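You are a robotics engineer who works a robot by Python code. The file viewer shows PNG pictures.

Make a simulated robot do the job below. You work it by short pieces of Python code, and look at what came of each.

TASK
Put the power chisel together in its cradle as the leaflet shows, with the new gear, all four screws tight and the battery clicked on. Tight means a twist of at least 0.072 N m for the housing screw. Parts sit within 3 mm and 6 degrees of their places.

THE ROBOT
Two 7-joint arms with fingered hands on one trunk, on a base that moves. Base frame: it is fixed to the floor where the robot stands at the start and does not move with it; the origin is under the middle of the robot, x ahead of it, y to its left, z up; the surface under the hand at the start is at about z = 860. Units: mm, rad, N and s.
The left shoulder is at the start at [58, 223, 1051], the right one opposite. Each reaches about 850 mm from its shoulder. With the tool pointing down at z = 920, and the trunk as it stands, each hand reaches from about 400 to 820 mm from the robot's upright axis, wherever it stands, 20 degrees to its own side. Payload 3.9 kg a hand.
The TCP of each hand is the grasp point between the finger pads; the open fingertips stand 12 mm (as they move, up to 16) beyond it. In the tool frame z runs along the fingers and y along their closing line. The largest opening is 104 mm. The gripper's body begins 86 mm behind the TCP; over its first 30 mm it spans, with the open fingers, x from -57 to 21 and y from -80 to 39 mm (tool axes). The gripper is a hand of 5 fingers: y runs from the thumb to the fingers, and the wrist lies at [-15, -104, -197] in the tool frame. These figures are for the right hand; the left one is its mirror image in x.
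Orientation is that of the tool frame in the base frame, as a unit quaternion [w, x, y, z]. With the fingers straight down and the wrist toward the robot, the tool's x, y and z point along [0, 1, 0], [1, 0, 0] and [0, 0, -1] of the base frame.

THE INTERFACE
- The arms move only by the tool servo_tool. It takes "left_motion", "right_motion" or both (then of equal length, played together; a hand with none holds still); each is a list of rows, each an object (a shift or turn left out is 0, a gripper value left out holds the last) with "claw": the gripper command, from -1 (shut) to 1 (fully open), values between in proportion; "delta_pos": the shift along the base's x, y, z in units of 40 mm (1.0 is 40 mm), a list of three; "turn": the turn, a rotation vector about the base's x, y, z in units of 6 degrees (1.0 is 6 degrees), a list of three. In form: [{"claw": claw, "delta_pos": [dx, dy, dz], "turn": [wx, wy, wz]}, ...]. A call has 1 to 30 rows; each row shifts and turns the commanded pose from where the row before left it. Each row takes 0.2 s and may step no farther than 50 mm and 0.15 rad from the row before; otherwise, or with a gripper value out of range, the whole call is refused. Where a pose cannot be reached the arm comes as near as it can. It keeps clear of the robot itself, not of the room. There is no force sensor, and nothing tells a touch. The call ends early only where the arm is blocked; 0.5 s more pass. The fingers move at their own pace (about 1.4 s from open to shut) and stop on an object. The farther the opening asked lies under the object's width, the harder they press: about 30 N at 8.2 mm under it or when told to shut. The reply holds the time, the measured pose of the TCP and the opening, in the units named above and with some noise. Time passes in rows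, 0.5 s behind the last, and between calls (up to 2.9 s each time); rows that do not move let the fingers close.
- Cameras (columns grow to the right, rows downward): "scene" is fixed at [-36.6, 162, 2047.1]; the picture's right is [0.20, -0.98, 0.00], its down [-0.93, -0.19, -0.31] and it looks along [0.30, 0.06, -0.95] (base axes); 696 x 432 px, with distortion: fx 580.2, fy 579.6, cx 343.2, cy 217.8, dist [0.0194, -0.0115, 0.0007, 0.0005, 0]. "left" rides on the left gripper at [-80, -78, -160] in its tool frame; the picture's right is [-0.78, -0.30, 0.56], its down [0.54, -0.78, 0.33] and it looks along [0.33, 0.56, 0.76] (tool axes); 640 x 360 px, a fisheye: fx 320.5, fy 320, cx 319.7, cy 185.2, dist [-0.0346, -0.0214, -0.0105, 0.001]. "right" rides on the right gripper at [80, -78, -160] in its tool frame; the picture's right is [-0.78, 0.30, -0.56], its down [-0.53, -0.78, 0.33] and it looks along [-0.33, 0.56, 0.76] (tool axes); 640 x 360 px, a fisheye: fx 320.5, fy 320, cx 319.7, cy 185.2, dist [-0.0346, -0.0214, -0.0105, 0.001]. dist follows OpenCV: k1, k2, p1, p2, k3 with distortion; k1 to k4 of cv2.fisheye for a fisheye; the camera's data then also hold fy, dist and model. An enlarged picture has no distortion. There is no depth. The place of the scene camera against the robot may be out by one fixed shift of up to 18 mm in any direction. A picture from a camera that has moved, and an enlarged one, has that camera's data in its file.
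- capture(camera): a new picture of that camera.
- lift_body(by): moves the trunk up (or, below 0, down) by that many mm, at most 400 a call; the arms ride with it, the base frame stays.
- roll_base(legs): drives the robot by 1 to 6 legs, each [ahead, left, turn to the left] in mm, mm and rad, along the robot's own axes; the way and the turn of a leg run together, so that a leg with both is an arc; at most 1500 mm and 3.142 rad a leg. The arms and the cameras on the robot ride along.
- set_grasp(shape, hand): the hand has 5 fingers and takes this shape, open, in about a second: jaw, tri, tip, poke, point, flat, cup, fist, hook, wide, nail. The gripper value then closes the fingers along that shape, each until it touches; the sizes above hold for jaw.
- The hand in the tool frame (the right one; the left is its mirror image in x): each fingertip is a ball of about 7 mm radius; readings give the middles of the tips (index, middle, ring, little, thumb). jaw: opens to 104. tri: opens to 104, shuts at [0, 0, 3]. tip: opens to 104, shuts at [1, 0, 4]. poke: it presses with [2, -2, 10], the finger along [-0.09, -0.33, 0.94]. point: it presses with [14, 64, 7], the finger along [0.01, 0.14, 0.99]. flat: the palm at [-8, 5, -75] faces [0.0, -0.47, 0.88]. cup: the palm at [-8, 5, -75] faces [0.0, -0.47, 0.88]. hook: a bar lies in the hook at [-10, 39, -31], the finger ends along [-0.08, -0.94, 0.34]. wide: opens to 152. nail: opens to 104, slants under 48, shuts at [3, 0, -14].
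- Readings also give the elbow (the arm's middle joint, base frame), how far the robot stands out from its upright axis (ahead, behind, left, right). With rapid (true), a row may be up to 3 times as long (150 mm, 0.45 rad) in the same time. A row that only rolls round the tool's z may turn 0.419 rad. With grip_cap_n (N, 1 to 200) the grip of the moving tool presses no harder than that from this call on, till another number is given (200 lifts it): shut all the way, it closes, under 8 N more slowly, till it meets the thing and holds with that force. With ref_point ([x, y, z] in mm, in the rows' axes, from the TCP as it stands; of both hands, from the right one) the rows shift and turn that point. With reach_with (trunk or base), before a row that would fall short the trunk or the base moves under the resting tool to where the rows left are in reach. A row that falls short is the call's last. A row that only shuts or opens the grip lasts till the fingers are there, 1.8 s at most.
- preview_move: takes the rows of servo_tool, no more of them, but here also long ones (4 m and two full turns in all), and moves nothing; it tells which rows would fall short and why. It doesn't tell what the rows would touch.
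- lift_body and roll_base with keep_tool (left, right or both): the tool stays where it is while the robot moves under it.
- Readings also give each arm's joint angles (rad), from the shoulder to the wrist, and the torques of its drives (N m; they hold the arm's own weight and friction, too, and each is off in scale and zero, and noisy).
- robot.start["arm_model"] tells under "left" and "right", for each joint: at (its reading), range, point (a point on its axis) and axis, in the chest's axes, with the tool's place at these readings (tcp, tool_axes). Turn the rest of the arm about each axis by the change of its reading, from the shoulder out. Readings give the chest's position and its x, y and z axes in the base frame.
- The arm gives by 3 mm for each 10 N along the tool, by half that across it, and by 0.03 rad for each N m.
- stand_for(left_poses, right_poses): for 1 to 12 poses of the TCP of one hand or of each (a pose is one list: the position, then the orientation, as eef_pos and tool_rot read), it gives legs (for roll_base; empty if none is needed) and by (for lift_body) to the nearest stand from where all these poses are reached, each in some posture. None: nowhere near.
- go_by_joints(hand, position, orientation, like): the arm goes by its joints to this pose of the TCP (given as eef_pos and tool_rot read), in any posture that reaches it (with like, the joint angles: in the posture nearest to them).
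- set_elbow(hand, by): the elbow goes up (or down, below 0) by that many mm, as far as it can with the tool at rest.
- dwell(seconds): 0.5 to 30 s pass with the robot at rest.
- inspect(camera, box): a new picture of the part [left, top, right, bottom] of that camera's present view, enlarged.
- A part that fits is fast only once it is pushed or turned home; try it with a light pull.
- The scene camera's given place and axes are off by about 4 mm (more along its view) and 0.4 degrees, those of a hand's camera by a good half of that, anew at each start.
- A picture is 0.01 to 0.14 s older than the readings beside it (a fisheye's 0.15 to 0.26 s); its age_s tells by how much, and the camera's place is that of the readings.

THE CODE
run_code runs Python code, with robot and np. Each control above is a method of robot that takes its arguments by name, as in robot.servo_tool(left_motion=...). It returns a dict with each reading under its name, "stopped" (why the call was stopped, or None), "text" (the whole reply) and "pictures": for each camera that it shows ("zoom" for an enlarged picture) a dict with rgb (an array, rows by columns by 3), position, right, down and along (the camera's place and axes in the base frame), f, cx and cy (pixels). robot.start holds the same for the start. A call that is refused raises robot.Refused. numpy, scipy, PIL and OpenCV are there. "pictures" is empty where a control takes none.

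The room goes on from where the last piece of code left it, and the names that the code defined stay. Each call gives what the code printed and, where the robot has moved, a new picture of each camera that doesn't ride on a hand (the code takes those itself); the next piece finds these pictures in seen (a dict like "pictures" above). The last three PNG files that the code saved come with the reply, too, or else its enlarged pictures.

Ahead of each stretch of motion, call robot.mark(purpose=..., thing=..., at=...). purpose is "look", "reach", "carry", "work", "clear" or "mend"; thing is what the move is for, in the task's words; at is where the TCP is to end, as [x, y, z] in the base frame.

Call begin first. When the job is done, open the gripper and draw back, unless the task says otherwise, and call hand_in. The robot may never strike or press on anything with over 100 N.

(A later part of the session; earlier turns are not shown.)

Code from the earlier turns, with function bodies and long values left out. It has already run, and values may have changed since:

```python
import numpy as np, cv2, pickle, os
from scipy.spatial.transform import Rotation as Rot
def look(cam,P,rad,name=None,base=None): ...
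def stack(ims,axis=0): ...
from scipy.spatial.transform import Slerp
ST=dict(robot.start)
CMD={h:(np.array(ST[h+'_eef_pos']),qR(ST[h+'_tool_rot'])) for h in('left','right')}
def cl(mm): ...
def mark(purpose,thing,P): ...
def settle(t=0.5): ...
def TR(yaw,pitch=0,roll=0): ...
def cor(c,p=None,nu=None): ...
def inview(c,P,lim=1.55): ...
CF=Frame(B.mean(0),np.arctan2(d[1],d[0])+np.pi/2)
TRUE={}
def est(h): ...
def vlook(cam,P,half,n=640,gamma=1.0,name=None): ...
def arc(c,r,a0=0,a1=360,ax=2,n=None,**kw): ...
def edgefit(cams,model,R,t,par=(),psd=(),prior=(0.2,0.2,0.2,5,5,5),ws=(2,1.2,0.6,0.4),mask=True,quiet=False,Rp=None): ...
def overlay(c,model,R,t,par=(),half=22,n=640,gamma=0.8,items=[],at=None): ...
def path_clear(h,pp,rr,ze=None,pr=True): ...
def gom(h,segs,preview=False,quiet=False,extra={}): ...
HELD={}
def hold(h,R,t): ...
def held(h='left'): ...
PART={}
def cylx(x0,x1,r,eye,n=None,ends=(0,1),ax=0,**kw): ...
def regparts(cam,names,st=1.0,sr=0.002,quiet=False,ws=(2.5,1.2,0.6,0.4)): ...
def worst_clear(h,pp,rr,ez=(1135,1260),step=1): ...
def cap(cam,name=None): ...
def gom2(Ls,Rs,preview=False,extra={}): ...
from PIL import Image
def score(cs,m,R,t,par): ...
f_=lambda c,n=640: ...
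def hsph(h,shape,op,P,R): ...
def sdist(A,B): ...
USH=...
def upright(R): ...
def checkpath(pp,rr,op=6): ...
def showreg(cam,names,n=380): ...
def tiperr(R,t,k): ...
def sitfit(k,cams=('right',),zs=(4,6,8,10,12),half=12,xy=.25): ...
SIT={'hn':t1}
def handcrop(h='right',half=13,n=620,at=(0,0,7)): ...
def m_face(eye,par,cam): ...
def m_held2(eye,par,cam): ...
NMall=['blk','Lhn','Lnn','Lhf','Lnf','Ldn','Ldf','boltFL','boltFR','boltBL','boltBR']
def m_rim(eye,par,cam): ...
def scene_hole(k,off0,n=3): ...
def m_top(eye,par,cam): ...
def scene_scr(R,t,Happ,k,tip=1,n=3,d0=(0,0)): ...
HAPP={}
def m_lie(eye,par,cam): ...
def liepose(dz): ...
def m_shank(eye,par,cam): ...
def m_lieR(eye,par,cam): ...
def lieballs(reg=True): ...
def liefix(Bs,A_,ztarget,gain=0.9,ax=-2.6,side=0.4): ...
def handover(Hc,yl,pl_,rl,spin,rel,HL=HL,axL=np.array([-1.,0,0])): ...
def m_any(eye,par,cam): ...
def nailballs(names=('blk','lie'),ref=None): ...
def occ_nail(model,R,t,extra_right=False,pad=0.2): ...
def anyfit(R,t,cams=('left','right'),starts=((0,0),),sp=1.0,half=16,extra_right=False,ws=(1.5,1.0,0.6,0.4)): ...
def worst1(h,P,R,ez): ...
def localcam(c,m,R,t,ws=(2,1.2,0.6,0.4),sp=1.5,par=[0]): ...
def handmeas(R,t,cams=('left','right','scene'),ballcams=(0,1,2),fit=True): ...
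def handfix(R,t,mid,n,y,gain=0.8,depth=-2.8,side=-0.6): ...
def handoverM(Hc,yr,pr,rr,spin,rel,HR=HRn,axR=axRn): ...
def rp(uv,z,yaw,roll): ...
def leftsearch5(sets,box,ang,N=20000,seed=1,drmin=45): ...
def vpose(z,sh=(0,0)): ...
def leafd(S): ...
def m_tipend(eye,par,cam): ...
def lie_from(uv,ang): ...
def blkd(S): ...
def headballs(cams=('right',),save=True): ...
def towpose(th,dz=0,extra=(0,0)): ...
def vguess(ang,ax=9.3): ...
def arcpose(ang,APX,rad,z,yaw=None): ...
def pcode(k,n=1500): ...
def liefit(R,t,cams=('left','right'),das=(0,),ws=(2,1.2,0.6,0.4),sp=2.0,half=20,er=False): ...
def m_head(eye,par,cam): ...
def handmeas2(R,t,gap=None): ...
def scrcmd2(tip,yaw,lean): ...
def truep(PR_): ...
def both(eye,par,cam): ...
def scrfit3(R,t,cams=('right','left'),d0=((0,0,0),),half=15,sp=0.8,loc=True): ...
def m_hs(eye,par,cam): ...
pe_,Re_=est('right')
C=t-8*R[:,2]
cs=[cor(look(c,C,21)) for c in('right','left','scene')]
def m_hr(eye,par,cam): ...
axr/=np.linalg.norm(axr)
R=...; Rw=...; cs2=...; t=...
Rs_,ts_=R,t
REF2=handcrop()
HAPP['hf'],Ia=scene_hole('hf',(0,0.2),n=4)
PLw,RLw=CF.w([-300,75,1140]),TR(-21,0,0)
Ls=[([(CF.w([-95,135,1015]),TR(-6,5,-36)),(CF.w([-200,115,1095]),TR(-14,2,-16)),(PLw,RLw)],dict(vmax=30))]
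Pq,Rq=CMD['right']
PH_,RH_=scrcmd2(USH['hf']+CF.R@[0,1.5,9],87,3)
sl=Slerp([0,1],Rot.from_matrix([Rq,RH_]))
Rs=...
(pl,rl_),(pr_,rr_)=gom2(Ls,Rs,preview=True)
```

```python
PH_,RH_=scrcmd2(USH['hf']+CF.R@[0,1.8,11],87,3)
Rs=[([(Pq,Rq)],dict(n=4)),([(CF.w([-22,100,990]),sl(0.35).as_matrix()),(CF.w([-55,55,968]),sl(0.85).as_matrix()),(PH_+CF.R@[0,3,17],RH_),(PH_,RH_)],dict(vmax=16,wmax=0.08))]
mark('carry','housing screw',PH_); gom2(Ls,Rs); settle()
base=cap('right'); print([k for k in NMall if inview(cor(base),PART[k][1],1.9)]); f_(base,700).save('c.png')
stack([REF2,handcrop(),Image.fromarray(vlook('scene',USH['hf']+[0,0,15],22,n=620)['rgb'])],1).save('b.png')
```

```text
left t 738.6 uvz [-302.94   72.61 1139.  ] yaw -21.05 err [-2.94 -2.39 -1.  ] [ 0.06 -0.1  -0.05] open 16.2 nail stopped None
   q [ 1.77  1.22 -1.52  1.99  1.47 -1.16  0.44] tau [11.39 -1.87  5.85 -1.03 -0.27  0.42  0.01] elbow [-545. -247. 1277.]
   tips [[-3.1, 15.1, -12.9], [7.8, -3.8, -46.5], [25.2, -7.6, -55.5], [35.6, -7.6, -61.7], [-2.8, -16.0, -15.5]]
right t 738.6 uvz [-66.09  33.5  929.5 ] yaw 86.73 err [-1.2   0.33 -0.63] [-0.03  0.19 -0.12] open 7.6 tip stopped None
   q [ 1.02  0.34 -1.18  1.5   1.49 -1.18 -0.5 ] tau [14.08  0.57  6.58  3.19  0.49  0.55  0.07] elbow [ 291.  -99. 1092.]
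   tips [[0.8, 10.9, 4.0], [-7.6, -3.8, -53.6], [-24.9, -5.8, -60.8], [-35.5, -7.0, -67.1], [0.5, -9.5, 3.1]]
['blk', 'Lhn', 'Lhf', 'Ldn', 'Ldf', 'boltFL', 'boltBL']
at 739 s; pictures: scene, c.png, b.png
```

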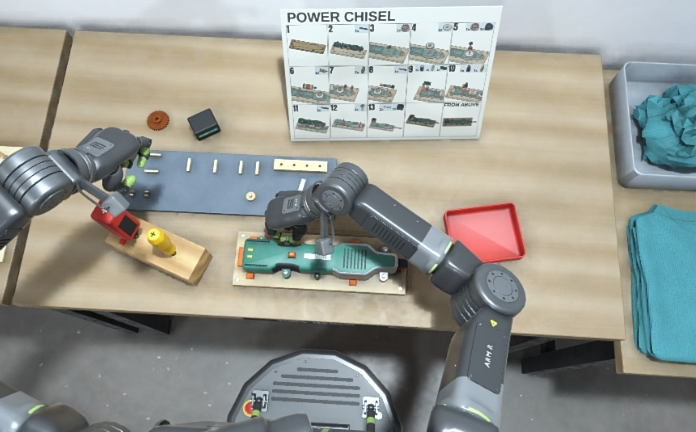

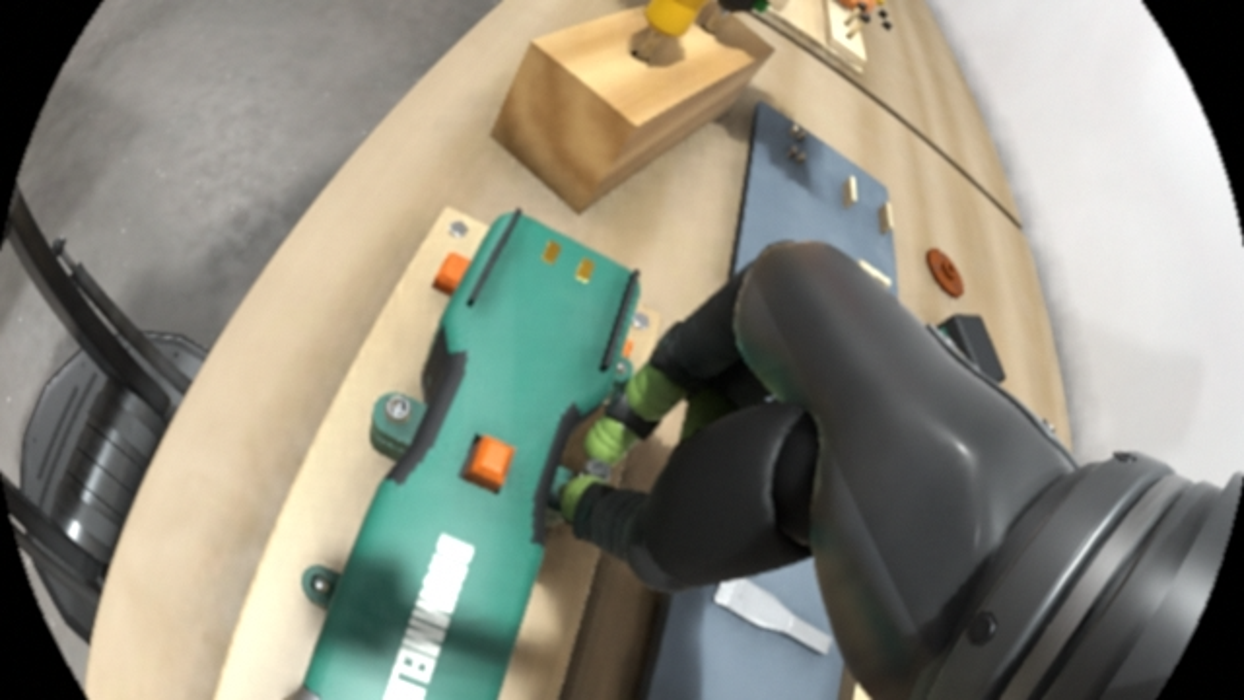

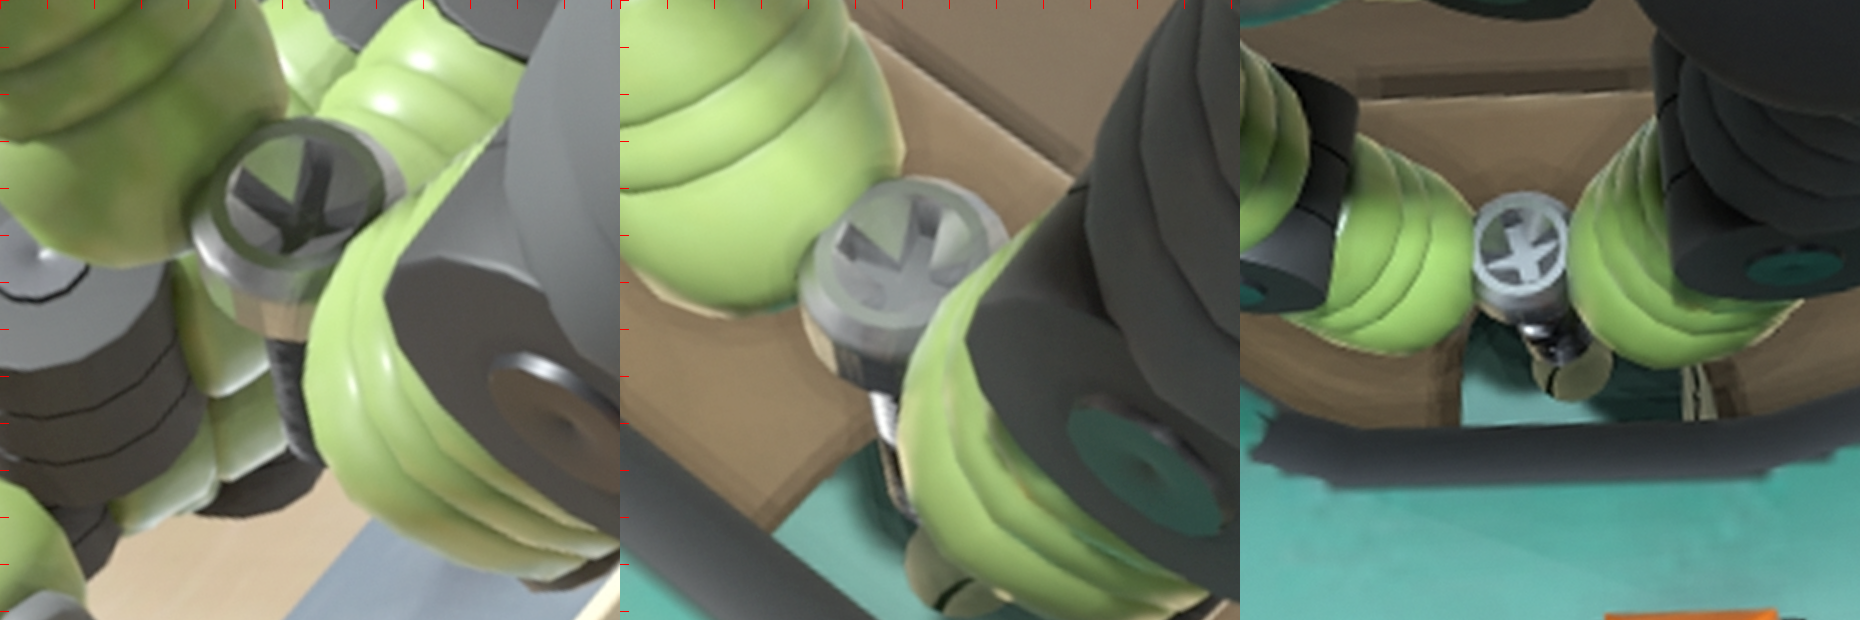

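```python
HFN=['Lhn','Ldn','Ldf','boltFL','boltBL']; regparts('right',HFN); showreg('right',HFN,380); Image.open('b.png').save('c.png') 
def hfmeas(tip=1,d0=(0,0)):
    R,t=held('right'); pe_,Re_=est('right'); tiperr(R,t,'hf'); C=t-10*R[:,2]; c=cor(look('right',C,24)); global Rw; Rw=R
    R1,t1,_=edgefit([c],m_hr if tip else m_hs,R,t,[0],psd=[1],prior=(.02,.02,1e-3,.25,.25,.25),ws=(0.6,0.4,0.3),quiet=True,mask=False); print('   in tool',Re_.T@(t1-pe_),Re_.T@R1[:,2]); tiperr(R1,t1,'hf')
    I=overlay(c,lambda e,p,cm:m_hr(e,p,cm)+[dict(x,P=(x['P']@CF.R.T+USH['hf']-t1)@R1) for x in [arc([0,0,0],2.8,n=40)]],R1,t1,[0],half=17,n=800,at=C,gamma=0.7)
    m_,Ib=scene_scr(R,t,HAPP['hf'],'hf',tip=tip,d0=d0,n=1); stack([I,Ib],1).save('a.png'); return m_
m_=hfmeas(); stack([REF2,handcrop()],1).save('b.png')
```

```text
right true [-65.6   33.26 928.65] yaw 86.93 true-cmd [-0.71  0.09 -1.48] Lhn 55/90 Ldn 9/25 Ldf 8/21 boltFL 27/50 boltBL 46/50
   end - hole [-0.27  1.21  8.73]
   in tool [ 0.05  0.87 -0.42] [ 0.09 -0.01 -1.  ]
   end - hole [-0.8   0.65  8.73]
   scene: head - hole [-0.5   2.1  29.01] tip - hole [-0.4   1.05  8.73] sd 0.0
at 739 s; pictures: c.png, a.png, b.png
```

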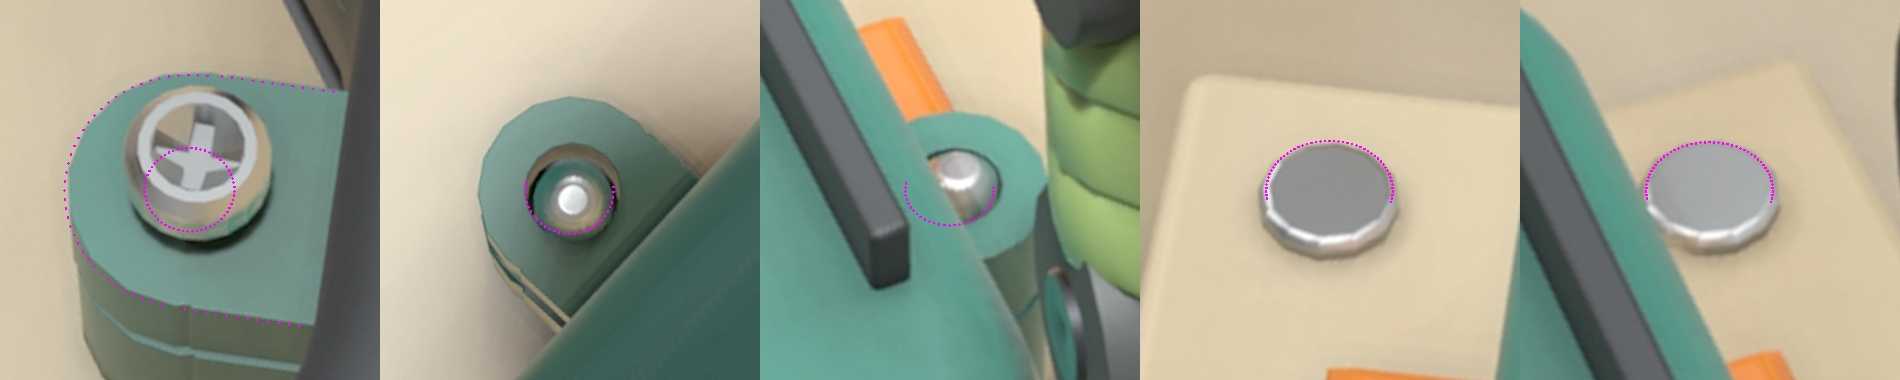

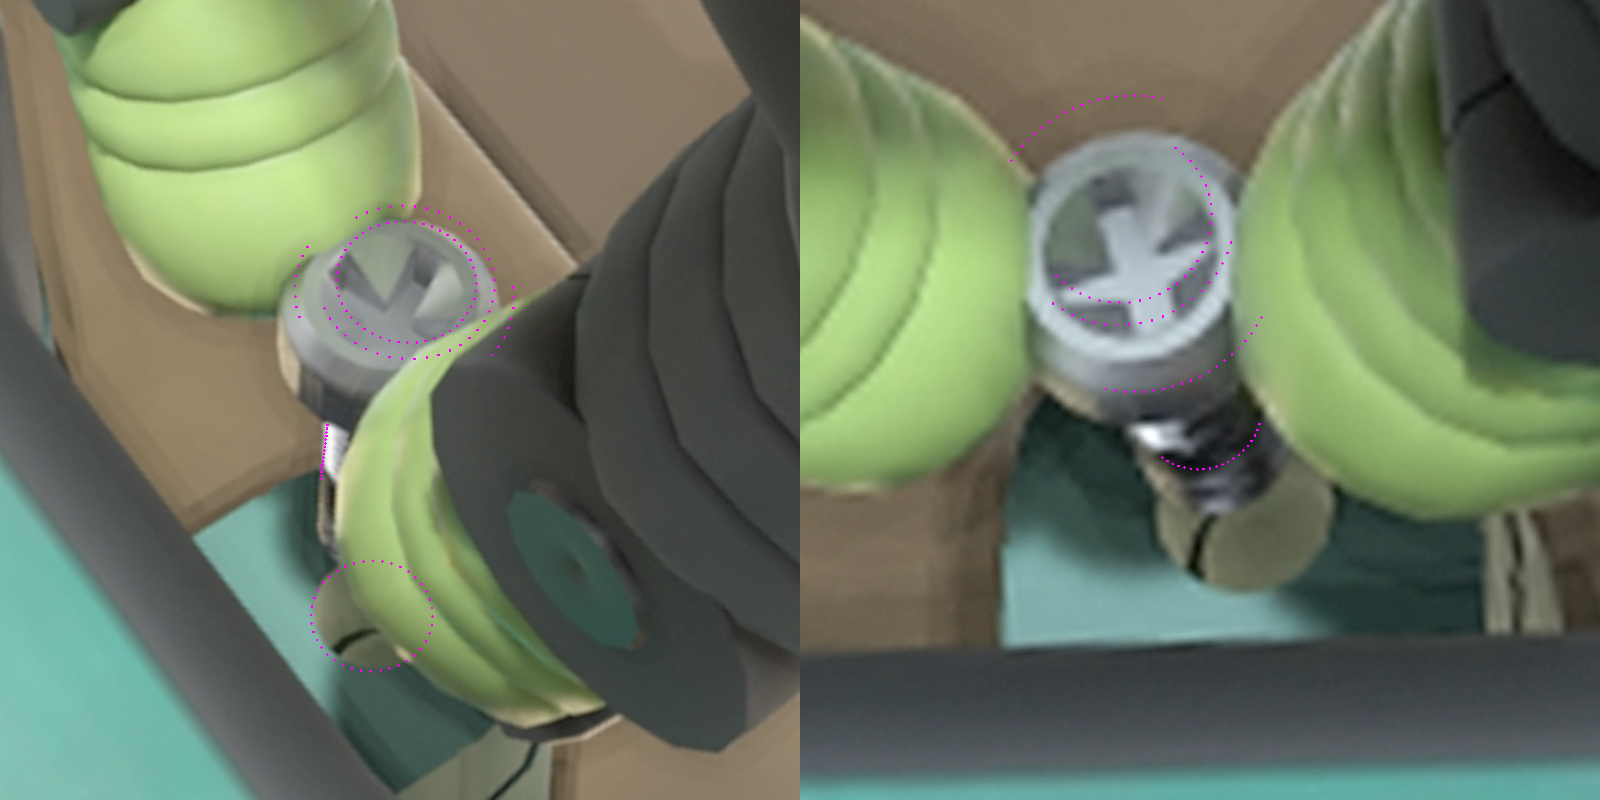

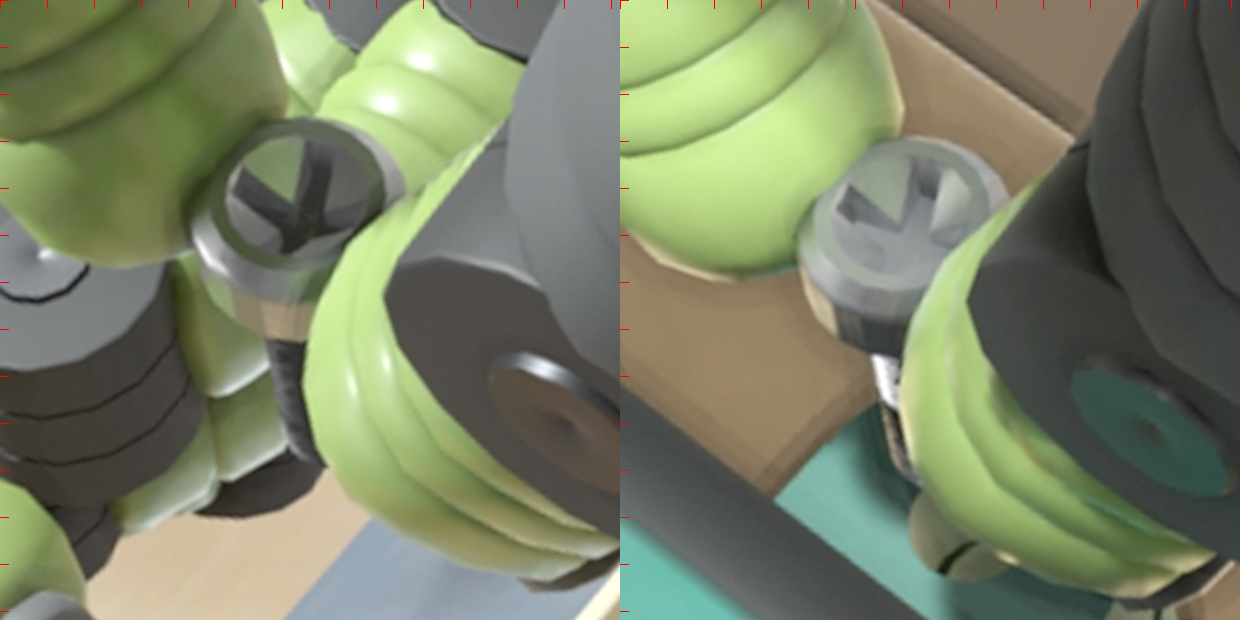

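```python
def hfmeas(tip=1,ds=((0,0,0),),d0=((0,0),)):
    R,t=held('right'); pe_,Re_=est('right'); C=t-10*R[:,2]; c=cor(look('right',C,24)); global Rw; Rw=R; best=None; m=m_hr if tip else m_hs
    for d in ds:
        R1,t1,_=edgefit([c],m,R,t+Re_@np.array(d,float),[0],psd=[1],prior=(.015,.015,1e-3,.2,.2,.2),ws=(0.5,0.35,0.25),quiet=True,mask=False); sc=score([c],m,R1,t1,[0])
        if best is None or sc>best[0]: best=(sc,R1,t1,d)
    sc,R1,t1,d=best; print('   start',d,'score %.1f in tool'%sc,Re_.T@(t1-pe_),Re_.T@R1[:,2],'head-hole',CF.R.T@(t1-USH['hf'])); tiperr(R1,t1,'hf')
    I=overlay(c,lambda e,p,cm:m_hr(e,p,cm)+[dict(x,P=(x['P']@CF.R.T+USH['hf']-t1)@R1) for x in [arc([0,0,0],2.8,n=40)]],R1,t1,[0],half=17,n=800,at=C,gamma=0.7)
    c=cor(look('scene',USH['hf']+[0,0,10],18)); best=None; sh=HAPP['hf']-USH['hf']
    for d in d0:
        R2,t2,_=edgefit([c],m_top,R1,t1+sh+CF.R@[d[0],d[1],0],[tip],psd=[1e-3],prior=(.015,.015,1e-4,1,1,1e-3),ws=(0.6,0.35,0.25),quiet=True,mask=False); sc=score([c],m_top,R2,t2,[tip])
        if best is None or sc>best[0]: best=(sc,R2,t2)
    sc,R2,t2=best; print('   scene score %.1f: head - hole'%sc,CF.R.T@(t2-HAPP['hf']),'tip - hole',CF.R.T@(t2-20.3*R2[:,2]-HAPP['hf']))
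    stack([I,overlay(c,m_top,R2,t2,[tip],half=13,n=800,at=USH['hf']+[0,0,14])],1).save('a.png'); return R1,t1,R2,t2
G9=[(x,y) for x in(-0.5,0,0.5) for y in(-0.6,0,0.6)]
R1,t1,R2,t2=hfmeas(ds=[(x,y,z) for x,y,z in((0.8,0,0),(0.8,-0.3,0.3),(0.5,0,0.5),(1.1,0,0),(0.6,0.3,0.6))],d0=G9)
```

```text
start (0.8, -0.3, 0.3) score 48.6 in tool [ 0.81  0.68 -0.16] [ 0.11  0.01 -0.99] head-hole [-0.07  1.25 28.84]
   end - hole [-0.12  0.19  8.57]
   scene score 51.8: head - hole [-0.28  0.95 28.84] tip - hole [-0.2  -0.02  8.56]
at 739 s; pictures: a.png
```

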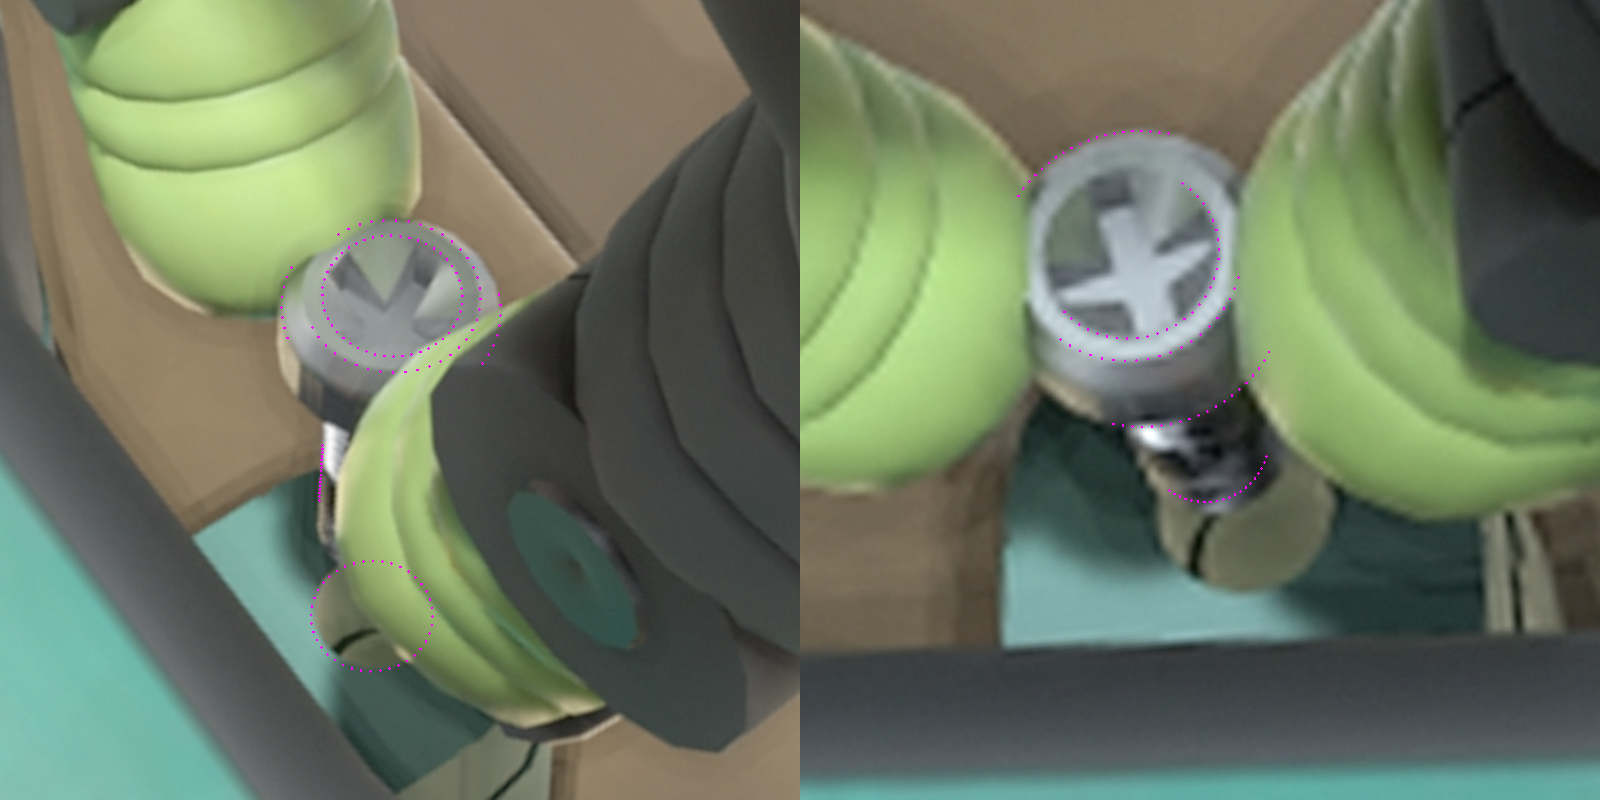

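```python
hold('right',R1,t1); Pq,Rq=CMD['right']; e=CF.R@np.array([0.15,0.2,0])
gom('right',[([(Pq+e-[0,0,7.0],Rq)],dict(n=3))]); settle()
regparts('right',HFN); R1,t1,R2,t2=hfmeas(ds=[(0,0,0),(0.4,0,0),(-0.4,0,0),(0,0.4,0),(0,-0.4,0)],d0=G9); stack([REF2,handcrop()],1).save('b.png')
```

```text
right t 740.0 uvz [-65.62  35.36 922.9 ] yaw 86.73 err [-0.88  1.98 -0.23] [-0.03  0.19 -0.12] open 7.6 tip stopped None
   q [ 1.01  0.34 -1.18  1.49  1.48 -1.18 -0.52] tau [14.52  0.41  5.67  3.66  0.32  0.66  0.09] elbow [ 291.  -99. 1091.]
   tips [[0.8, 10.9, 4.0], [-7.6, -3.8, -53.6], [-24.9, -5.8, -60.8], [-35.5, -7.0, -67.1], [0.5, -9.5, 3.1]]
  right true [-64.44  33.35 922.16] yaw 86.81 true-cmd [ 0.3  -0.03 -0.97] Lhn 41/85 Ldn 22/26 Ldf 7/21 boltFL 34/50 boltBL 42/47
   start (0, 0, 0) score 44.3 in tool [ 0.83  0.75 -0.17] [ 0.11  0.02 -0.99] head-hole [ 1.02  1.32 22.37]
   end - hole [0.96 0.21 2.1 ]
   scene score 53.1: head - hole [ 0.82  1.38 22.37] tip - hole [0.84 0.24 2.1 ]
at 741 s; pictures: scene, a.png, b.png
```

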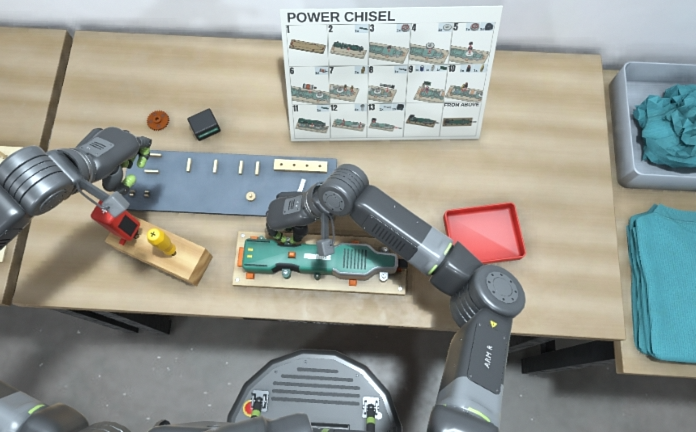

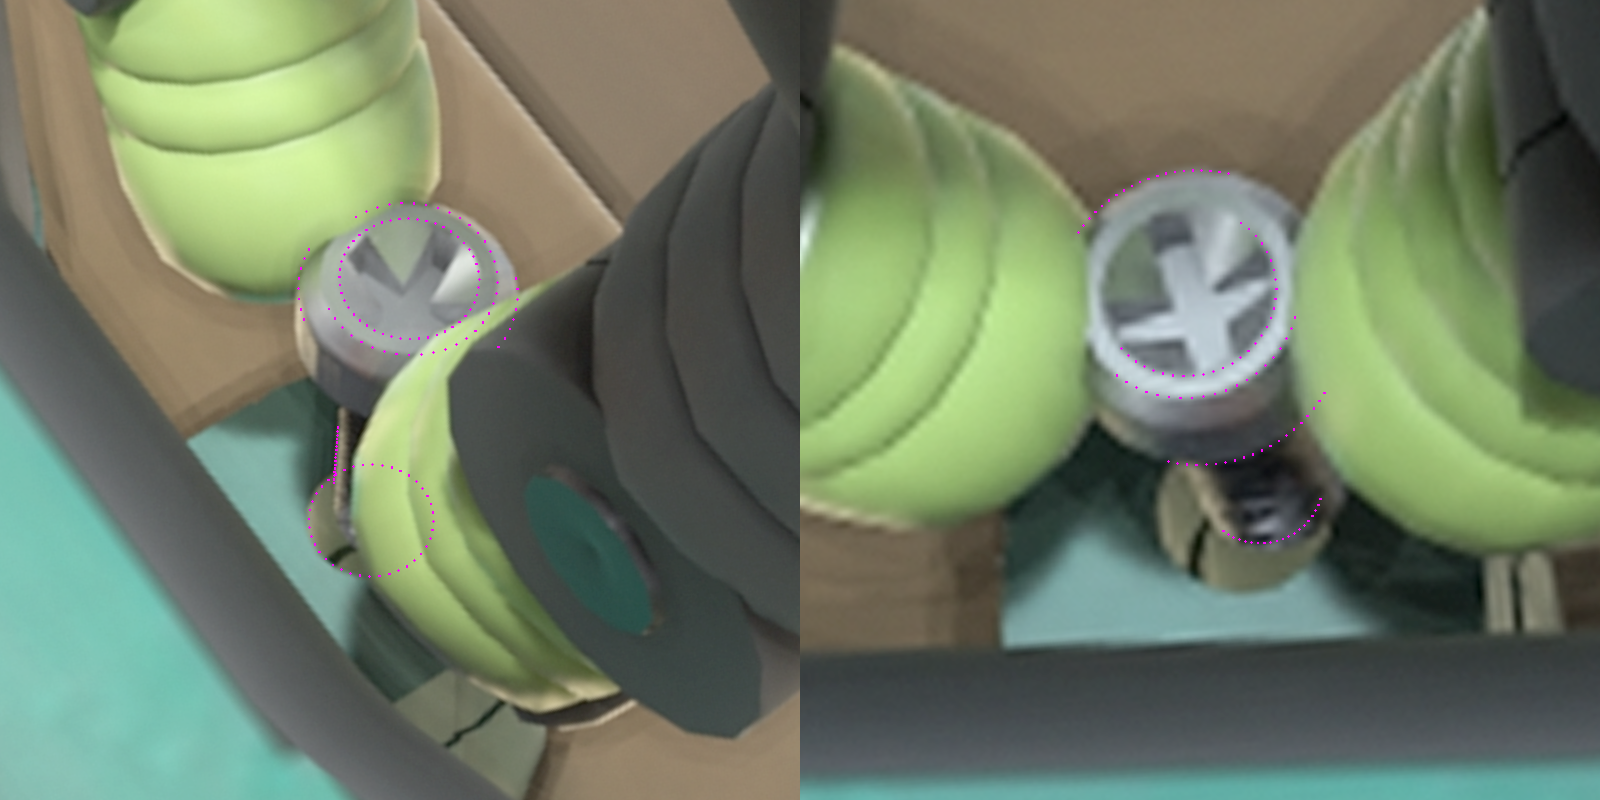

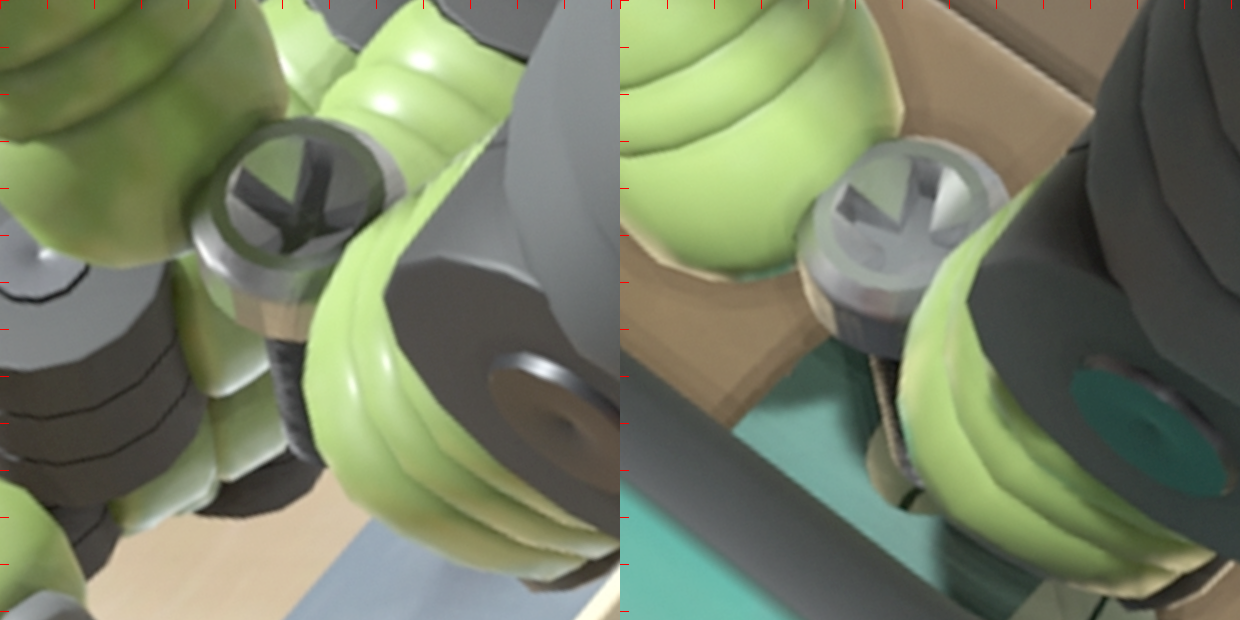

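```python
hold('right',R1,t1); Pq,Rq=CMD['right']; e=CF.R@np.array([-0.7,-0.15,0])
gom('right',[([(Pq+e-[0,0,0.8],Rq)],dict(n=1)),([(Pq+e-[0,0,6.5],Rq)],dict(n=3,ease=False))]); settle()
regparts('right',HFN); R1,t1,R2,t2=hfmeas(tip=0,ds=[(0,0,0),(0.4,0,0),(-0.4,0,0),(0,0.4,0),(0,-0.4,0),(0,0,-1),(0,0,-2)],d0=G9); stack([REF2,handcrop()],1).save('b.png')
```

```text
right t 741.6 uvz [-65.24  33.79 916.5 ] yaw 86.73 err [ 0.2   0.56 -0.13] [-0.03  0.19 -0.12] open 7.6 tip stopped None
   q [ 1.    0.34 -1.18  1.48  1.48 -1.17 -0.53] tau [14.31 -0.34  6.26  2.78  0.35  0.61  0.1 ] elbow [ 292. -104. 1086.]
   tips [[0.8, 10.9, 4.0], [-7.6, -3.8, -53.6], [-24.9, -5.8, -60.8], [-35.5, -7.0, -67.1], [0.5, -9.5, 3.1]]
  right true [-64.81  33.42 915.27] yaw 86.79 true-cmd [ 0.63  0.2  -1.36] Lhn 60/88 Ldn 22/26 Ldf 7/24 boltFL 31/50 boltBL 40/44
   start (0, 0.4, 0) score 33.8 in tool [ 0.78  0.86 -0.06] [ 0.11  0.02 -0.99] head-hole [ 0.54  1.43 15.35]
   end - hole [ 0.48  0.33 -4.92]
   scene score 50.2: head - hole [ 0.35  1.53 15.35] tip - hole [ 0.34  0.4  -4.91]
at 742 s; pictures: scene, a.png, b.png
```

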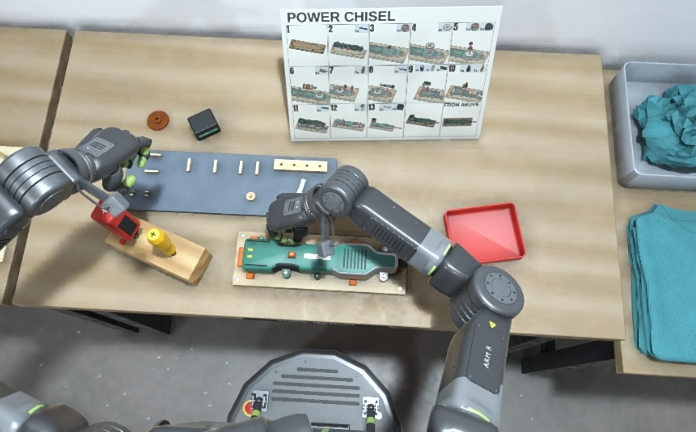

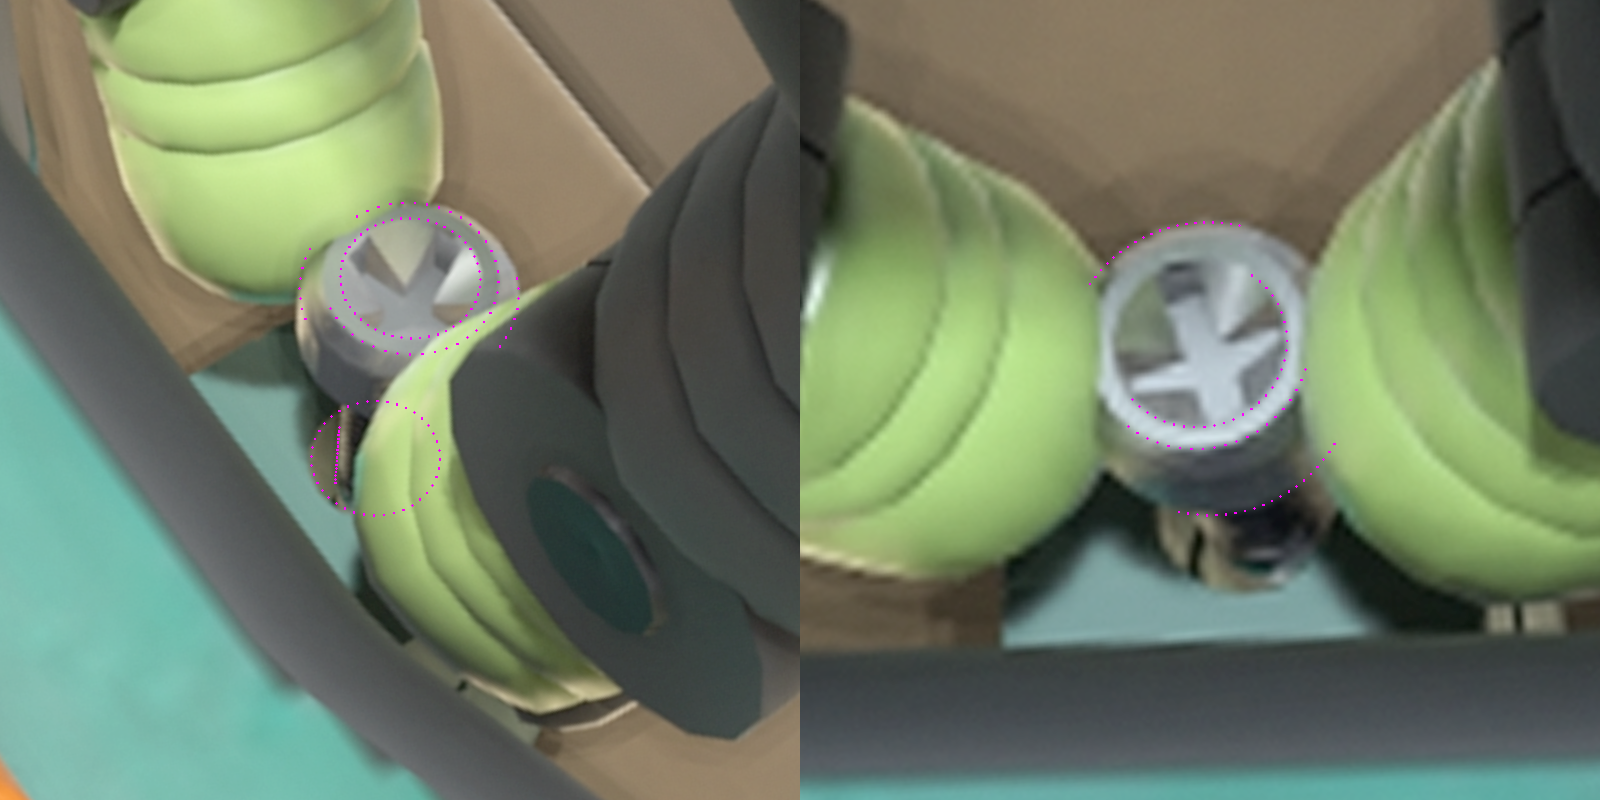

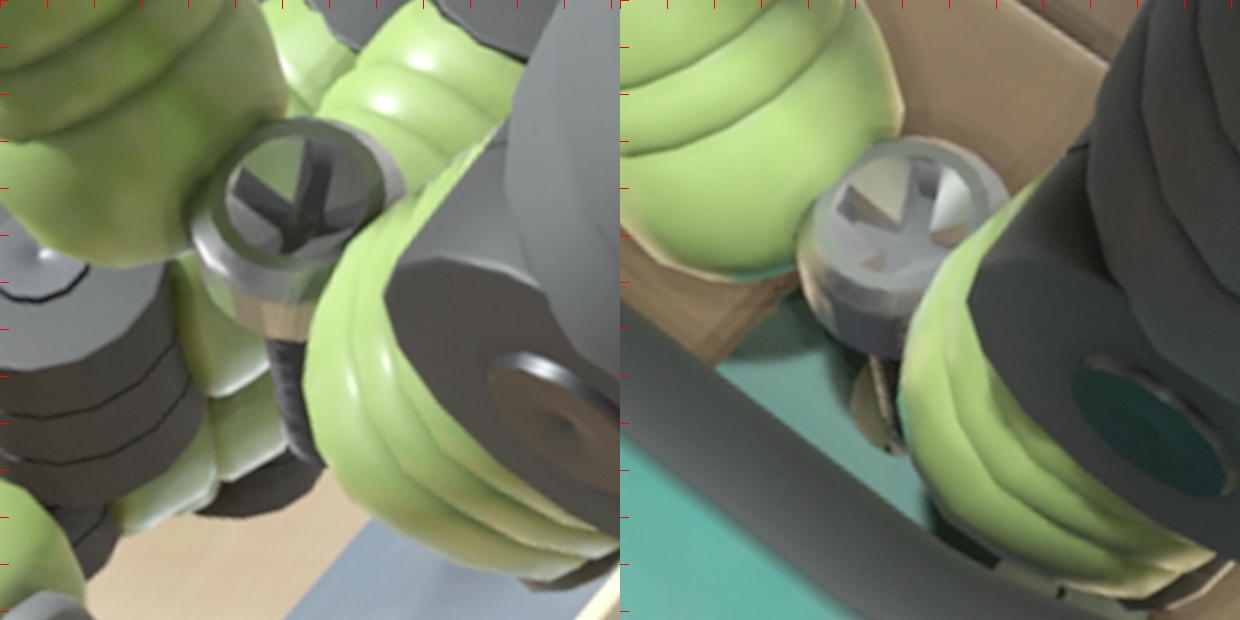

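```python
Pq,Rq=CMD['right']; P1=Pq+CF.R@[-0.3,-0.4,-2.5]
gom('right',[([(P1,Rq)],dict(n=1)),([(P1,Rq)],dict(n=2,claw=cl(14)))]); settle()
regparts('right',HFN); SIT['hf']=sitfit('hf'); print(ST['right_fingertips'][0],ST['right_fingertips'][4],{k:CF.R.T@(v-USH[k]) for k,v in SIT.items()})
m_,Ib=scene_scr(CF.R,USH['hf']+[0,0,8.0],HAPP['hf'],'hf',tip=0,n=1); Ib.save('b.png')
```

```text
right t 743.5 uvz [-65.44  33.11 913.7 ] yaw 86.73 err [ 0.31  0.28 -0.43] [-0.03  0.19 -0.12] open 13.6 tip stopped None
   q [ 1.    0.34 -1.19  1.48  1.48 -1.16 -0.53] tau [14.14  0.53  6.19  3.08  0.56  0.53  0.19] elbow [ 291. -100. 1085.]
   tips [[1.4, 12.5, 4.1], [-7.5, -3.9, -50.0], [-24.7, -6.6, -57.9], [-35.7, -8.1, -64.0], [1.1, -14.0, 3.2]]
  right true [-65.68  33.45 913.24] yaw 86.78 true-cmd [ 0.06  0.63 -0.89] Lhn 51/86 Ldn 19/25 Ldf 16/26 boltFL 38/50 boltBL 41/45
   head top - hole [0.27 0.28 7.87] score 62
[1.4, 12.5, 4.1] [-0.7, -15.8, 3.6] {'hn': array([0.12, 0.09, 8.21]), 'nn': array([-0.21, -0.14,  7.65]), 'nf': array([ 0.03, -0.06,  7.77]), 'hf': array([0.27, 0.28, 7.87])}
   scene: head - hole [ 0.37 -0.25  8.  ] tip - hole [  0.38  -0.24 -12.3 ] sd 0.0
at 744 s; pictures: scene, a.png, b.png
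```

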